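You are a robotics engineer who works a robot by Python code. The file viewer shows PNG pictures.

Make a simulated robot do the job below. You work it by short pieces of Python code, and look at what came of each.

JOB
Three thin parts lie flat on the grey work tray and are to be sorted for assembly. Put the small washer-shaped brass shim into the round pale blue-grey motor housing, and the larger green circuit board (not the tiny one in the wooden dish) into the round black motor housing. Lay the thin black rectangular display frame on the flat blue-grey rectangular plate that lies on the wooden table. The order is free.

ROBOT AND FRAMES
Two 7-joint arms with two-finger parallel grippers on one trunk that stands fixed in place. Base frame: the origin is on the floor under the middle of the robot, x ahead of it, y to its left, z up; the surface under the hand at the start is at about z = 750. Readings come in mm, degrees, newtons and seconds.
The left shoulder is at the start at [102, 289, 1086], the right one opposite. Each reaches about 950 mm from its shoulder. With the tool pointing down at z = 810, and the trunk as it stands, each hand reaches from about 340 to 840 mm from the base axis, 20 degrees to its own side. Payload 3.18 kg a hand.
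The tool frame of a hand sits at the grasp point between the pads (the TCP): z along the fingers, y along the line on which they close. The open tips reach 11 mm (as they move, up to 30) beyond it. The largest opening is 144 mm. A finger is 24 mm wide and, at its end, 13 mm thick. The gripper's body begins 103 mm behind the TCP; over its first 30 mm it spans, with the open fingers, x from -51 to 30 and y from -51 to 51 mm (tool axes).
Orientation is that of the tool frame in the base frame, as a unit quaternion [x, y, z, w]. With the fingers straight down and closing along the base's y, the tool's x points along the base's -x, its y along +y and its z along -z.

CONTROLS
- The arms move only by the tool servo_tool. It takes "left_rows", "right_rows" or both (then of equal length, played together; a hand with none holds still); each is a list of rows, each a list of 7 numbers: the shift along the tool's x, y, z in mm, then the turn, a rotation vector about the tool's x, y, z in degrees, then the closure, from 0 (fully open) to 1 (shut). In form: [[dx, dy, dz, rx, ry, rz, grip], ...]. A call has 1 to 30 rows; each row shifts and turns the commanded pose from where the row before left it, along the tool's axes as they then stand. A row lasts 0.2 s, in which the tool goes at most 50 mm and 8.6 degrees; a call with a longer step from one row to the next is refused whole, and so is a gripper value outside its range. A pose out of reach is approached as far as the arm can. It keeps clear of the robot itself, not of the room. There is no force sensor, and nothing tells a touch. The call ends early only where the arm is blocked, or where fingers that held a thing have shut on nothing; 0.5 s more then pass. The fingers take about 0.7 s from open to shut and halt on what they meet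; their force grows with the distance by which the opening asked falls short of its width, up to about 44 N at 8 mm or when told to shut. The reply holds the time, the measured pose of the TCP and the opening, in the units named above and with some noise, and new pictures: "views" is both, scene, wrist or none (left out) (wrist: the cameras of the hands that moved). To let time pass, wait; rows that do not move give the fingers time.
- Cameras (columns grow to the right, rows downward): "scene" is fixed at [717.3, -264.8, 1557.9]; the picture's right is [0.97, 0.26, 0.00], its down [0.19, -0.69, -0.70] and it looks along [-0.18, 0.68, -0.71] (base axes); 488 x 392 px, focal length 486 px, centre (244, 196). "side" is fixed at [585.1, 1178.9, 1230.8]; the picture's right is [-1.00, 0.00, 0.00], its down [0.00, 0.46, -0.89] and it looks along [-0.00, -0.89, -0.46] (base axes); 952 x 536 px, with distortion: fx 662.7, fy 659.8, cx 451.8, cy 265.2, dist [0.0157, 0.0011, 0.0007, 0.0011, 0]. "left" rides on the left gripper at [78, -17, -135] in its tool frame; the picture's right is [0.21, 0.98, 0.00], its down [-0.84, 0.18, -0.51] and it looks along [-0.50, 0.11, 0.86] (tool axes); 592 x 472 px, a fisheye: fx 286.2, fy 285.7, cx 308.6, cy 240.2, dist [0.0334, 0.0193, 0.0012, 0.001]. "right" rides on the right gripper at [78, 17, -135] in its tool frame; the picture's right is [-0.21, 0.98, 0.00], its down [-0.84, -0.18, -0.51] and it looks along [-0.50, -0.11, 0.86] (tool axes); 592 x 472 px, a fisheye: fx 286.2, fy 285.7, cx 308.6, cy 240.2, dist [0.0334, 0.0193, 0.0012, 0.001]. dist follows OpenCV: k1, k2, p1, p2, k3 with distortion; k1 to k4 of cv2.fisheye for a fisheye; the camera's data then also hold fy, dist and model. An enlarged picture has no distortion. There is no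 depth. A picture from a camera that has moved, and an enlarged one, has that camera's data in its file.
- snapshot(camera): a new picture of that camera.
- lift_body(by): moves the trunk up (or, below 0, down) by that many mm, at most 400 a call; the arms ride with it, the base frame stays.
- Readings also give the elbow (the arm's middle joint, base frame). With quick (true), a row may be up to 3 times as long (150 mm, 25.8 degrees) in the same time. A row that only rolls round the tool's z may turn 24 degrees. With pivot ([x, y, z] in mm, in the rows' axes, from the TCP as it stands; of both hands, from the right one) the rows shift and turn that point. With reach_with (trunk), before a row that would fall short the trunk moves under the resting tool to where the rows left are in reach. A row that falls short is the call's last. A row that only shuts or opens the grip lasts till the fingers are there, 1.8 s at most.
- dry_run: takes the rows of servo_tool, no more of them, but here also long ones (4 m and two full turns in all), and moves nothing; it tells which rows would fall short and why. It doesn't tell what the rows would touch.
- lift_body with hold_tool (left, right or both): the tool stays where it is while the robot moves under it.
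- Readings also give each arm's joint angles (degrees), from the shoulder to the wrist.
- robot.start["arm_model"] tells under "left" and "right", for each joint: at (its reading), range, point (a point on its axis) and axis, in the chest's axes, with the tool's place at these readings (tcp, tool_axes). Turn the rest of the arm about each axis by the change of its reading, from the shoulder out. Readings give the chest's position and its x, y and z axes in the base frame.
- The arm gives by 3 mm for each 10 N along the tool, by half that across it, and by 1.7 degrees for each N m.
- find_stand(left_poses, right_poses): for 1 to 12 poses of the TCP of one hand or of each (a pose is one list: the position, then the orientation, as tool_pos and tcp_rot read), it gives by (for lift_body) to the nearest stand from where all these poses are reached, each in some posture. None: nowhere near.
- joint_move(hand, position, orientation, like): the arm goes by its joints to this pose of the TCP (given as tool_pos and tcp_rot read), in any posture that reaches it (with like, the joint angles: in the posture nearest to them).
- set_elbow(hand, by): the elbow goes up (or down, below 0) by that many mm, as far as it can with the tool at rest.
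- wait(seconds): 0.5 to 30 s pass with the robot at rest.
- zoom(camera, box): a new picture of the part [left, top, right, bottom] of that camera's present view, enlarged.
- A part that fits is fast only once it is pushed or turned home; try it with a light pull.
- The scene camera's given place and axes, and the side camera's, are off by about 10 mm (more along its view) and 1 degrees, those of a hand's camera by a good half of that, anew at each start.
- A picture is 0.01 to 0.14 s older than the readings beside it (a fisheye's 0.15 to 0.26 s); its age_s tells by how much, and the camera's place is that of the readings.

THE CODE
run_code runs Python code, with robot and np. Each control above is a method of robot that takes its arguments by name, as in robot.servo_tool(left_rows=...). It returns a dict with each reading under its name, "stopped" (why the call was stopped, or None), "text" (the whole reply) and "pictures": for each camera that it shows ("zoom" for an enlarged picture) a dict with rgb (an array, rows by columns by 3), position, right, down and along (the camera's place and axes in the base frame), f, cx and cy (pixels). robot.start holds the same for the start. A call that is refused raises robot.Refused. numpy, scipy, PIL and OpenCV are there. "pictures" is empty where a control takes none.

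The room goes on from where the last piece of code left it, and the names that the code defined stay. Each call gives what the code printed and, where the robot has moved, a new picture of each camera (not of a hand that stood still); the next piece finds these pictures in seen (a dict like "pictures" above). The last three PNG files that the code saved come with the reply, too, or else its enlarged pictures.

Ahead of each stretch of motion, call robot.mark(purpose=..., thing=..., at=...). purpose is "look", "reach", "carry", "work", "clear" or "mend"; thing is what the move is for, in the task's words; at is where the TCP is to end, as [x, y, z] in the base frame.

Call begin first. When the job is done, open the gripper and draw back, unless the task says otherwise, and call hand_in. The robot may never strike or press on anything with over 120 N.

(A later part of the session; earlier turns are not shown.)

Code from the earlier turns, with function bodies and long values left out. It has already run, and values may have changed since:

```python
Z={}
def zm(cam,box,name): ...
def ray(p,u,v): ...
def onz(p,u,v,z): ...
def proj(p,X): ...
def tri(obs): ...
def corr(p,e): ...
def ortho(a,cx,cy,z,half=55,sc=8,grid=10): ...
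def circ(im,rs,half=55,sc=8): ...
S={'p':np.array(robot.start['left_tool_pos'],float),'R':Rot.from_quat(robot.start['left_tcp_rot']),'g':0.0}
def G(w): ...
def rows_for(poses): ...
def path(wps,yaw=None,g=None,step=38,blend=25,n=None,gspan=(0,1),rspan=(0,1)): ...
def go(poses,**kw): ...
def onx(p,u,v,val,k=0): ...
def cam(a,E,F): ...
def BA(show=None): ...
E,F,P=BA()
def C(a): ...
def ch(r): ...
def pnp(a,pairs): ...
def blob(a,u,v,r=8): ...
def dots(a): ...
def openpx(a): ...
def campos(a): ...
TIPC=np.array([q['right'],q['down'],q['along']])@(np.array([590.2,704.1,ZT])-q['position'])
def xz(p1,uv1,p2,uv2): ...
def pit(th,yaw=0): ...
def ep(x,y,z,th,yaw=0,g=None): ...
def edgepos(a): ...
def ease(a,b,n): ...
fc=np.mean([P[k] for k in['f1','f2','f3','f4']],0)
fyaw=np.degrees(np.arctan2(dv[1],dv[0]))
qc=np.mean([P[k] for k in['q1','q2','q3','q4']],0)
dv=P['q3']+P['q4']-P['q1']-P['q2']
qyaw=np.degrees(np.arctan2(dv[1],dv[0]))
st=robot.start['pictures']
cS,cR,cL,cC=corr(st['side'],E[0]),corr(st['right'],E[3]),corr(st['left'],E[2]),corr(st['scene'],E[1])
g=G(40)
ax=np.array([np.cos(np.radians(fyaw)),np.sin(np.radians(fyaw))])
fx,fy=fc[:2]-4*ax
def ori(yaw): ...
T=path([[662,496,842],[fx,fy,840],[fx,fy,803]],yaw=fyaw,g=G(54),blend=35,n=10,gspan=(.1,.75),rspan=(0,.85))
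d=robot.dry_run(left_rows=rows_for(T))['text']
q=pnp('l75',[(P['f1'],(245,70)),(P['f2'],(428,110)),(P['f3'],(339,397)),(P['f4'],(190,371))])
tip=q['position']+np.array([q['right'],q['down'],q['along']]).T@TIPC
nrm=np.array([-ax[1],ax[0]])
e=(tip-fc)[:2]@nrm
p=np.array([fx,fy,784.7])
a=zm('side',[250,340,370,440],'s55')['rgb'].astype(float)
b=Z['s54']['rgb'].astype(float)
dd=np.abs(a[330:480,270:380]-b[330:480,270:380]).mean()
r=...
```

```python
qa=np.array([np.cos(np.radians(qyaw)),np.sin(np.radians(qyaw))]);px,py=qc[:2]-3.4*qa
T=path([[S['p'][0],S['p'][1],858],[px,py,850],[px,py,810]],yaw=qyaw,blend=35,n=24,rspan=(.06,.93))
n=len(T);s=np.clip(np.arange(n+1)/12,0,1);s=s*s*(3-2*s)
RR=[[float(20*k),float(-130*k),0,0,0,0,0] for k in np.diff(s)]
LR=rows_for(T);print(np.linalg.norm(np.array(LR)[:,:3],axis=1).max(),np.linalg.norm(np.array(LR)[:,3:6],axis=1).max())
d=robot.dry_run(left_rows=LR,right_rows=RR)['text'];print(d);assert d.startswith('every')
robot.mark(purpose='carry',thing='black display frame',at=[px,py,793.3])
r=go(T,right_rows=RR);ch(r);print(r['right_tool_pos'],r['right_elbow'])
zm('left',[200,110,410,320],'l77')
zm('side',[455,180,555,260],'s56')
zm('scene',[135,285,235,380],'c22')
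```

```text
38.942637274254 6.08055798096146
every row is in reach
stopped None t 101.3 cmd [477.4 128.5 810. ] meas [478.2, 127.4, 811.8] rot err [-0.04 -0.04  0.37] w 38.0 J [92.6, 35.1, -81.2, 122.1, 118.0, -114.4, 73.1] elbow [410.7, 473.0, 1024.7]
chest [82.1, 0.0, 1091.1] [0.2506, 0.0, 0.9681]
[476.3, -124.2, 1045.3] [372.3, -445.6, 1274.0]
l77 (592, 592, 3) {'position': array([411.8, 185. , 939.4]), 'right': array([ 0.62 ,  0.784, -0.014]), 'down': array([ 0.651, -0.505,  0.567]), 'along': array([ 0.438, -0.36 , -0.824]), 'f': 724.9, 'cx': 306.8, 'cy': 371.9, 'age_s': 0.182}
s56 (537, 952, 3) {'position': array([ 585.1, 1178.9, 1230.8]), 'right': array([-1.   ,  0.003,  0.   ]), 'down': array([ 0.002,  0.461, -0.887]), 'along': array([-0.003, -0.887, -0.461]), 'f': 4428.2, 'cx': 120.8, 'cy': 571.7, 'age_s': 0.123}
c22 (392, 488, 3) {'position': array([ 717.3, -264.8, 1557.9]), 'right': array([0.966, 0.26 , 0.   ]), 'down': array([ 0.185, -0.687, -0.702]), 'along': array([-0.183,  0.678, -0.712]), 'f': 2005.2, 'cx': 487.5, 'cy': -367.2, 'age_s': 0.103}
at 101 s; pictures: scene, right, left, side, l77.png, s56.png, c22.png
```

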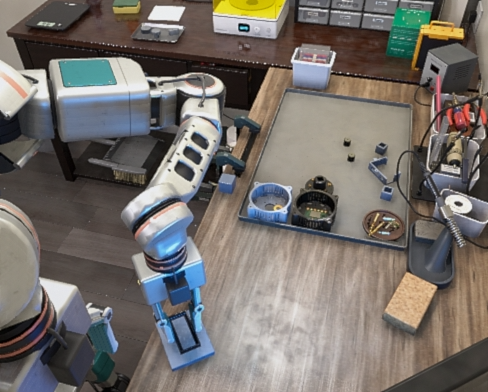

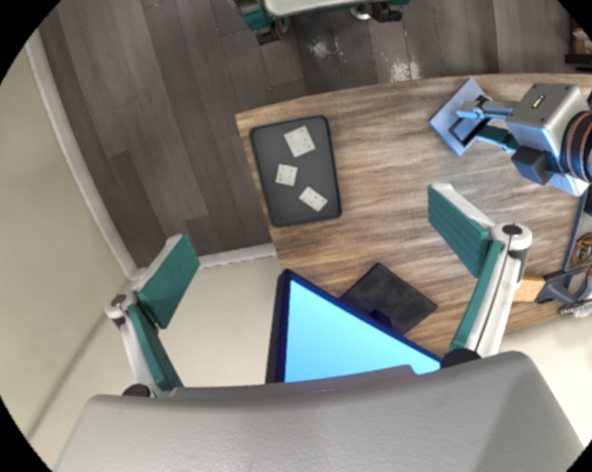

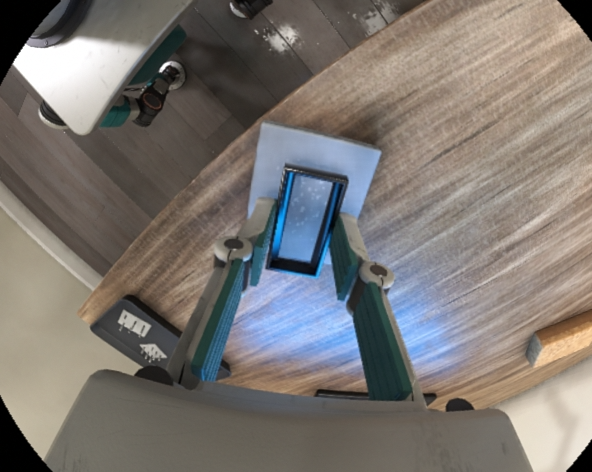

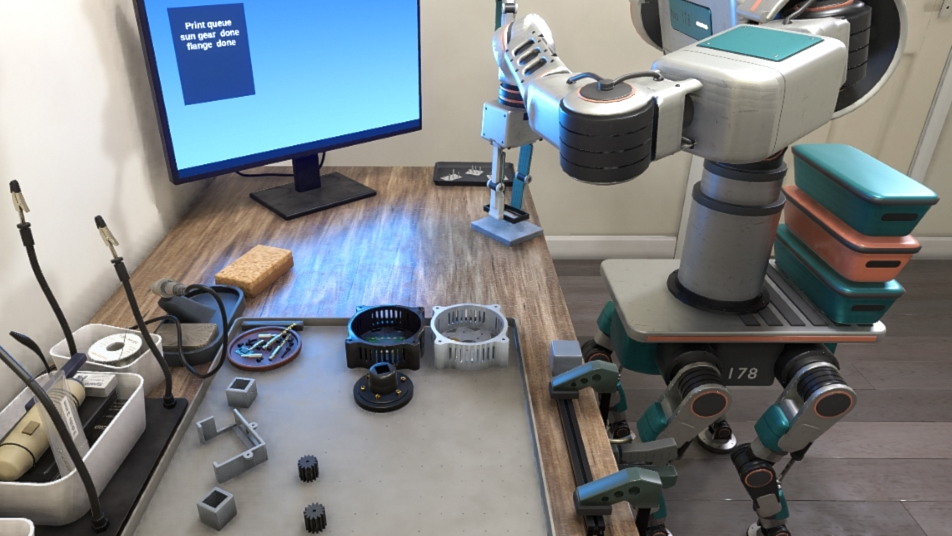

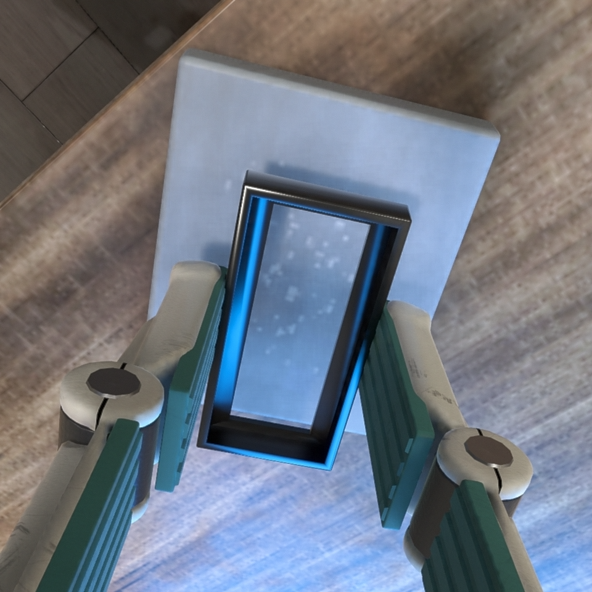

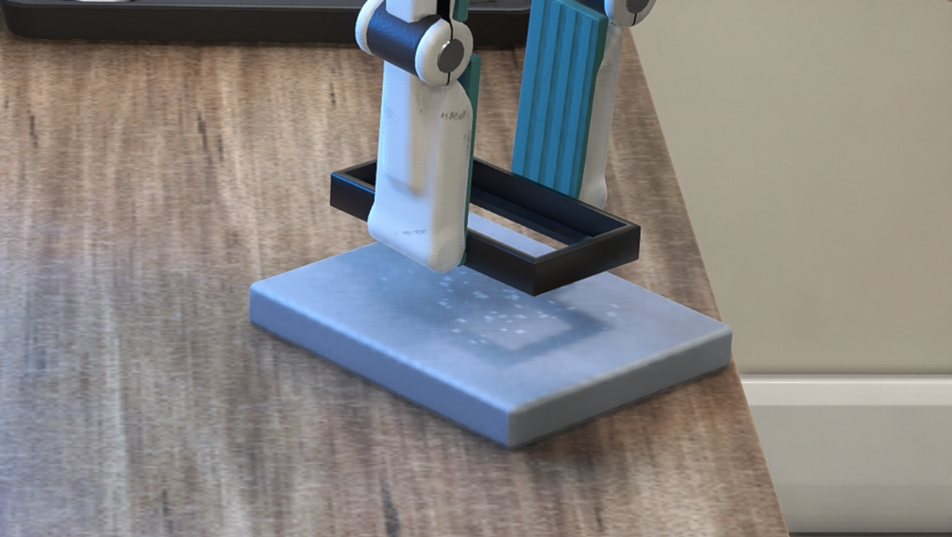

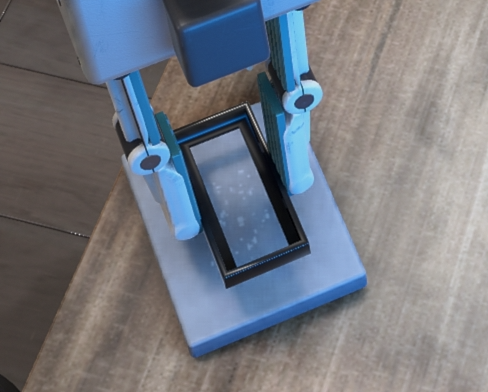

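```python
a=tri([(C('s56'),533,260),(C('c22'),247,103)])[0];b=tri([(C('s56'),330,174),(C('c22'),309,244)])[0];print(a,b)
nq=np.array([-qa[1],qa[0]]);c=(a+b)/2;c[:2]-=18.8*nq;print(c,qc)
gap=c[2]-9.2-qc[2];print('gap',gap)
assert 14<gap<21
p=S['p']+np.r_[np.clip((qc-c)[:2],-2,2),-gap-.2]
r=go(path([p],n=5));ch(r)
zm('side',[455,180,555,260],'s57')
zm('left',[200,110,410,320],'l78')
```

```text
[472.5 162.5 787.9] [520.7 105.2 787.4]
[482.046 121.95  787.65 ] [479.563 125.894 758.884]
gap 19.566370686138043
stopped None t 102.7 cmd [475.4 130.5 790.2] meas [478.3, 130.2, 793.6] rot err [0.01 0.07 0.37] w 38.0 J [90.1, 35.4, -81.7, 121.9, 115.0, -113.3, 71.8] elbow [406.9, 472.4, 1014.6]
chest [81.6, -0.2, 1091.4] [0.2495, -0.0002, 0.9684]
s57 (537, 952, 3) {'position': array([ 585.1, 1178.9, 1230.8]), 'right': array([-1.   ,  0.003,  0.   ]), 'down': array([ 0.002,  0.461, -0.887]), 'along': array([-0.003, -0.887, -0.461]), 'f': 4428.2, 'cx': 120.8, 'cy': 571.7, 'age_s': 0.106}
l78 (592, 592, 3) {'position': array([410.9, 186.5, 921.9]), 'right': array([ 0.62 ,  0.785, -0.014]), 'down': array([ 0.652, -0.505,  0.565]), 'along': array([ 0.436, -0.359, -0.825]), 'f': 724.9, 'cx': 306.8, 'cy': 371.9, 'age_s': 0.198}
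at 103 s; pictures: scene, left, side, s57.png, l78.png
```

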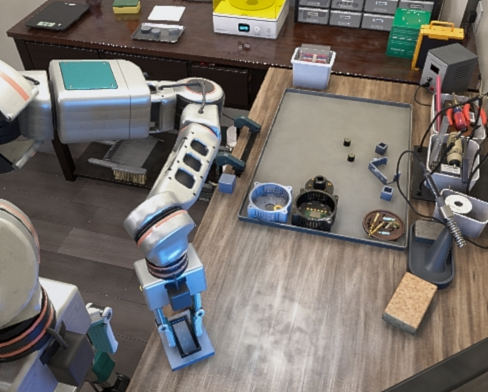

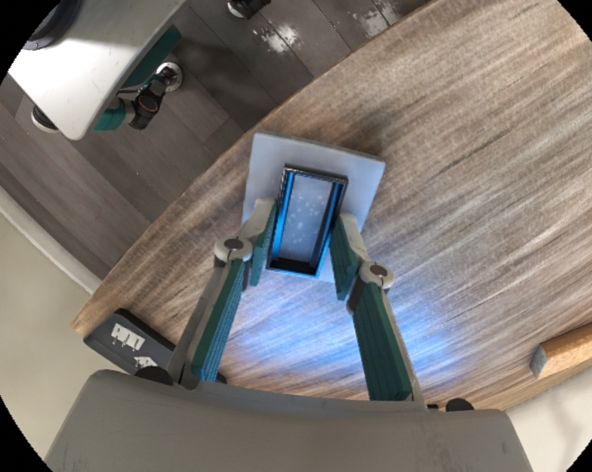

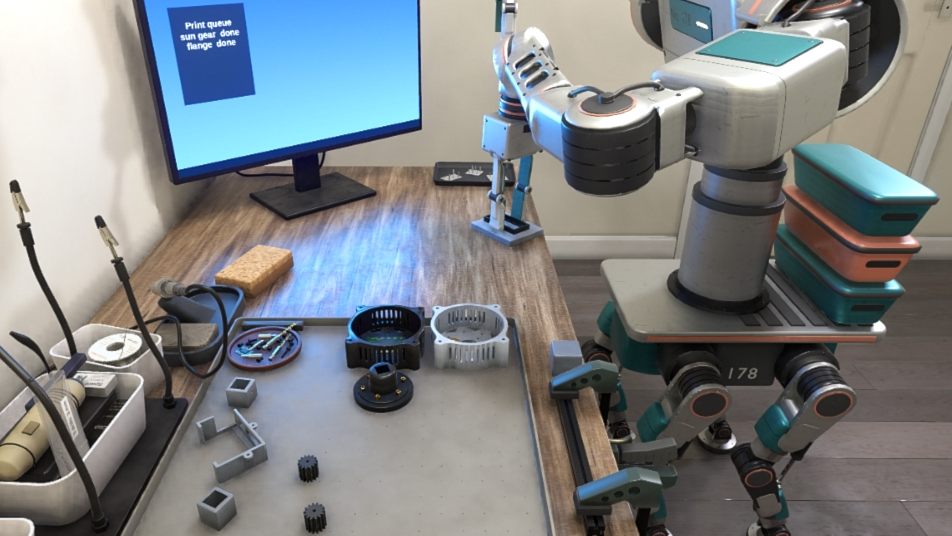

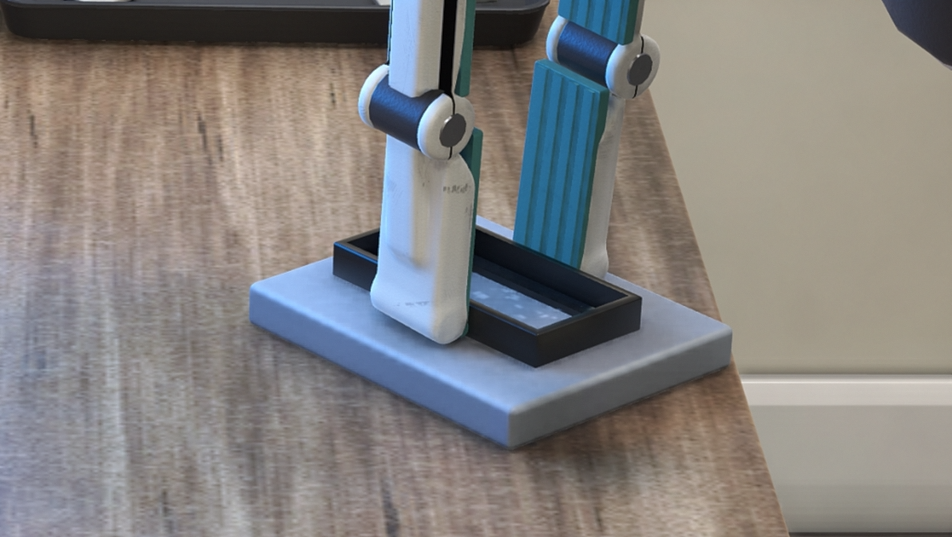

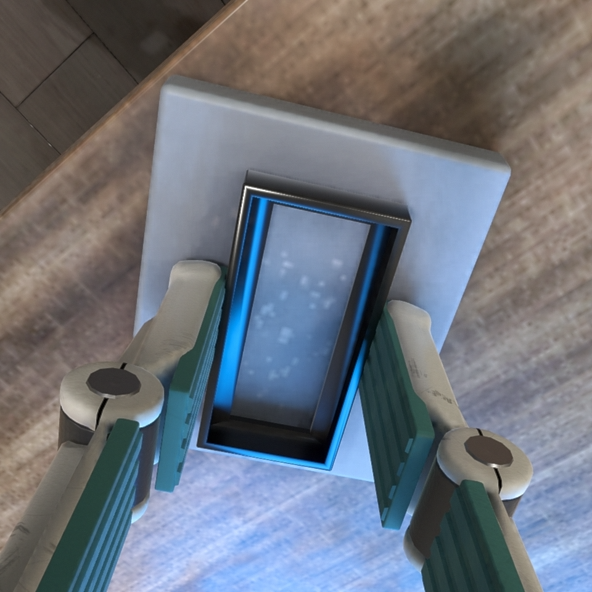

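```python
p=S['p']+[1,-.3,1.7]
robot.mark(purpose='clear',thing='black display frame',at=[p[0],p[1],920])
Rr=S['R']
T=[(p,Rr,S['g']),(p,Rr,G(56))]+[(p+[0,0,dz],Rr,G(w)) for dz,w in[(6,56),(24,62),(52,80),(84,100),(112,120),(128,130)]]
d=robot.dry_run(left_rows=rows_for(T))['text'];print(d);assert d.startswith('every')
r=go(T);ch(r)
zm('scene',[135,285,235,380],'c23')
zm('scene',[243,160,343,240],'c24')
zm('side',[455,180,555,260],'s58')
```

```text
every row is in reach
stopped None t 105.2 cmd [476.4 130.2 919.9] meas [478.8, 128.0, 921.3] rot err [-0.29 -0.3   0.37] w 129.8 J [107.6, 34.6, -78.7, 120.6, 136.4, -118.8, 76.5] elbow [418.4, 471.1, 1107.6]
chest [82.4, 0.0, 1090.7] [0.2519, 0.0, 0.9677]
c23 (392, 488, 3) {'position': array([ 717.3, -264.8, 1557.9]), 'right': array([0.966, 0.26 , 0.   ]), 'down': array([ 0.185, -0.687, -0.702]), 'along': array([-0.183,  0.678, -0.712]), 'f': 2005.2, 'cx': 487.5, 'cy': -367.2, 'age_s': 0.1}
c24 (392, 488, 3) {'position': array([ 717.3, -264.8, 1557.9]), 'right': array([0.966, 0.26 , 0.   ]), 'down': array([ 0.185, -0.687, -0.702]), 'along': array([-0.183,  0.678, -0.712]), 'f': 2371.5, 'cx': 4.9, 'cy': 176.5, 'age_s': 0.1}
s58 (537, 952, 3) {'position': array([ 585.1, 1178.9, 1230.8]), 'right': array([-1.   ,  0.003,  0.   ]), 'down': array([ 0.002,  0.461, -0.887]), 'along': array([-0.003, -0.887, -0.461]), 'f': 4428.2, 'cx': 120.8, 'cy': 571.7, 'age_s': 0.121}
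at 105 s; pictures: scene, left, side, c23.png, c24.png, s58.png
```

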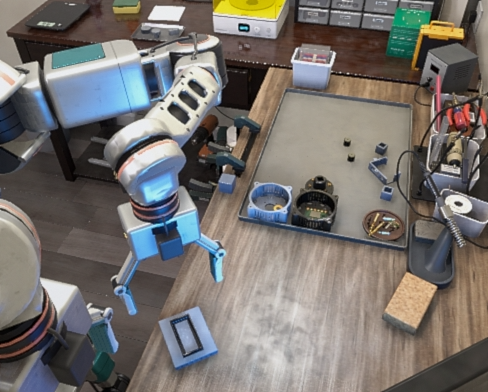

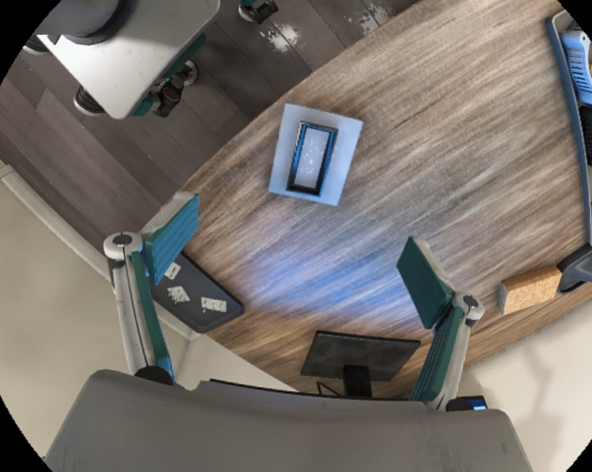

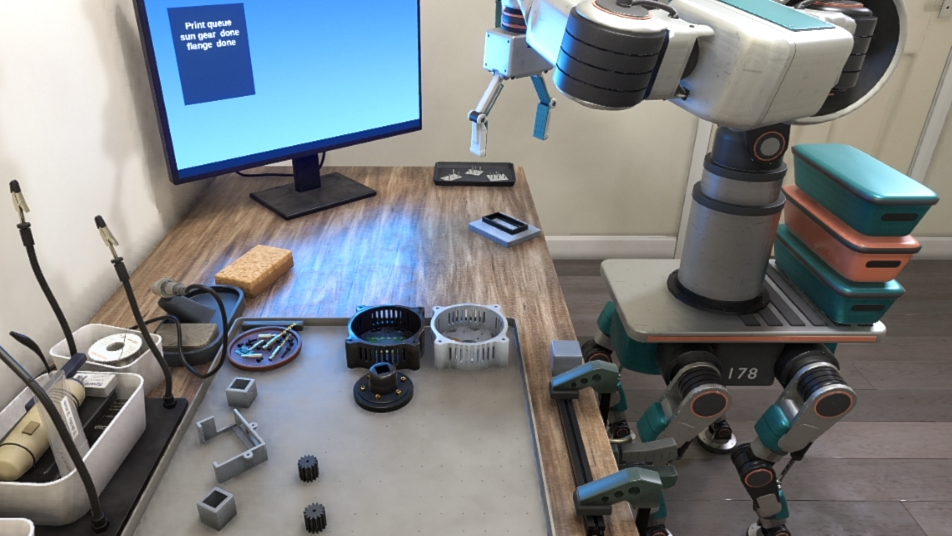

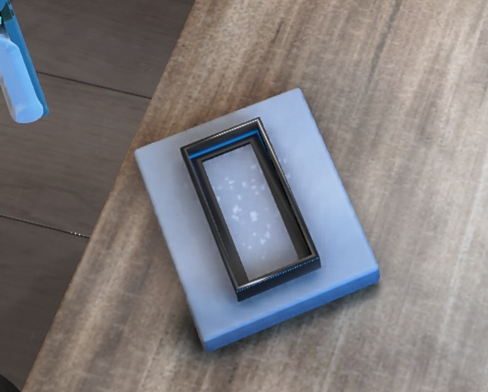

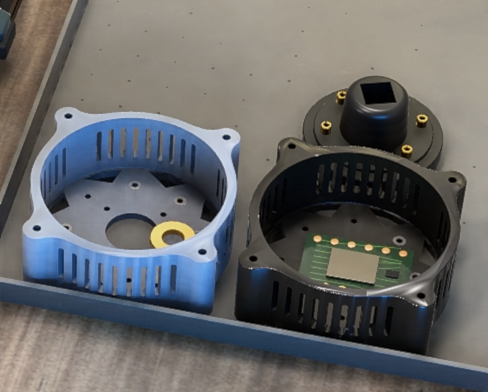

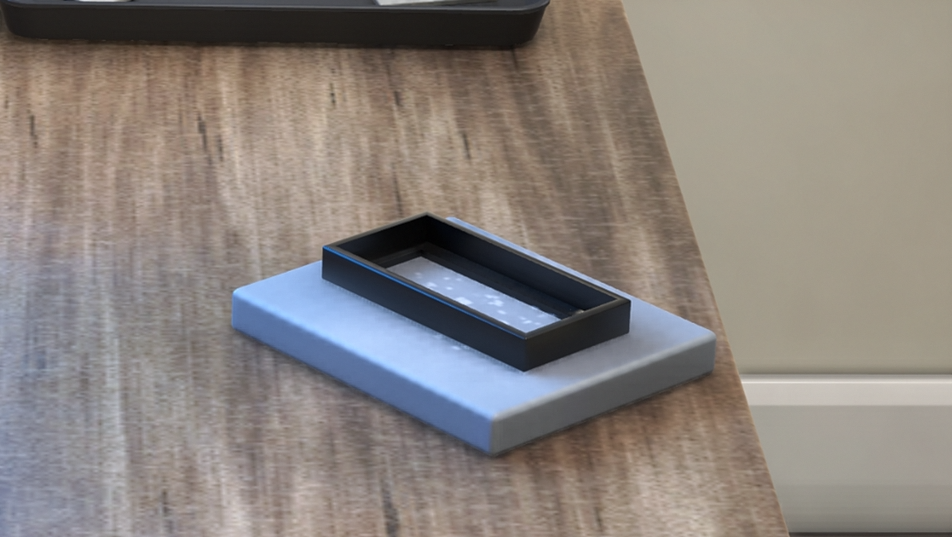

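Request:
hand_in()

```text
Handed in.
```

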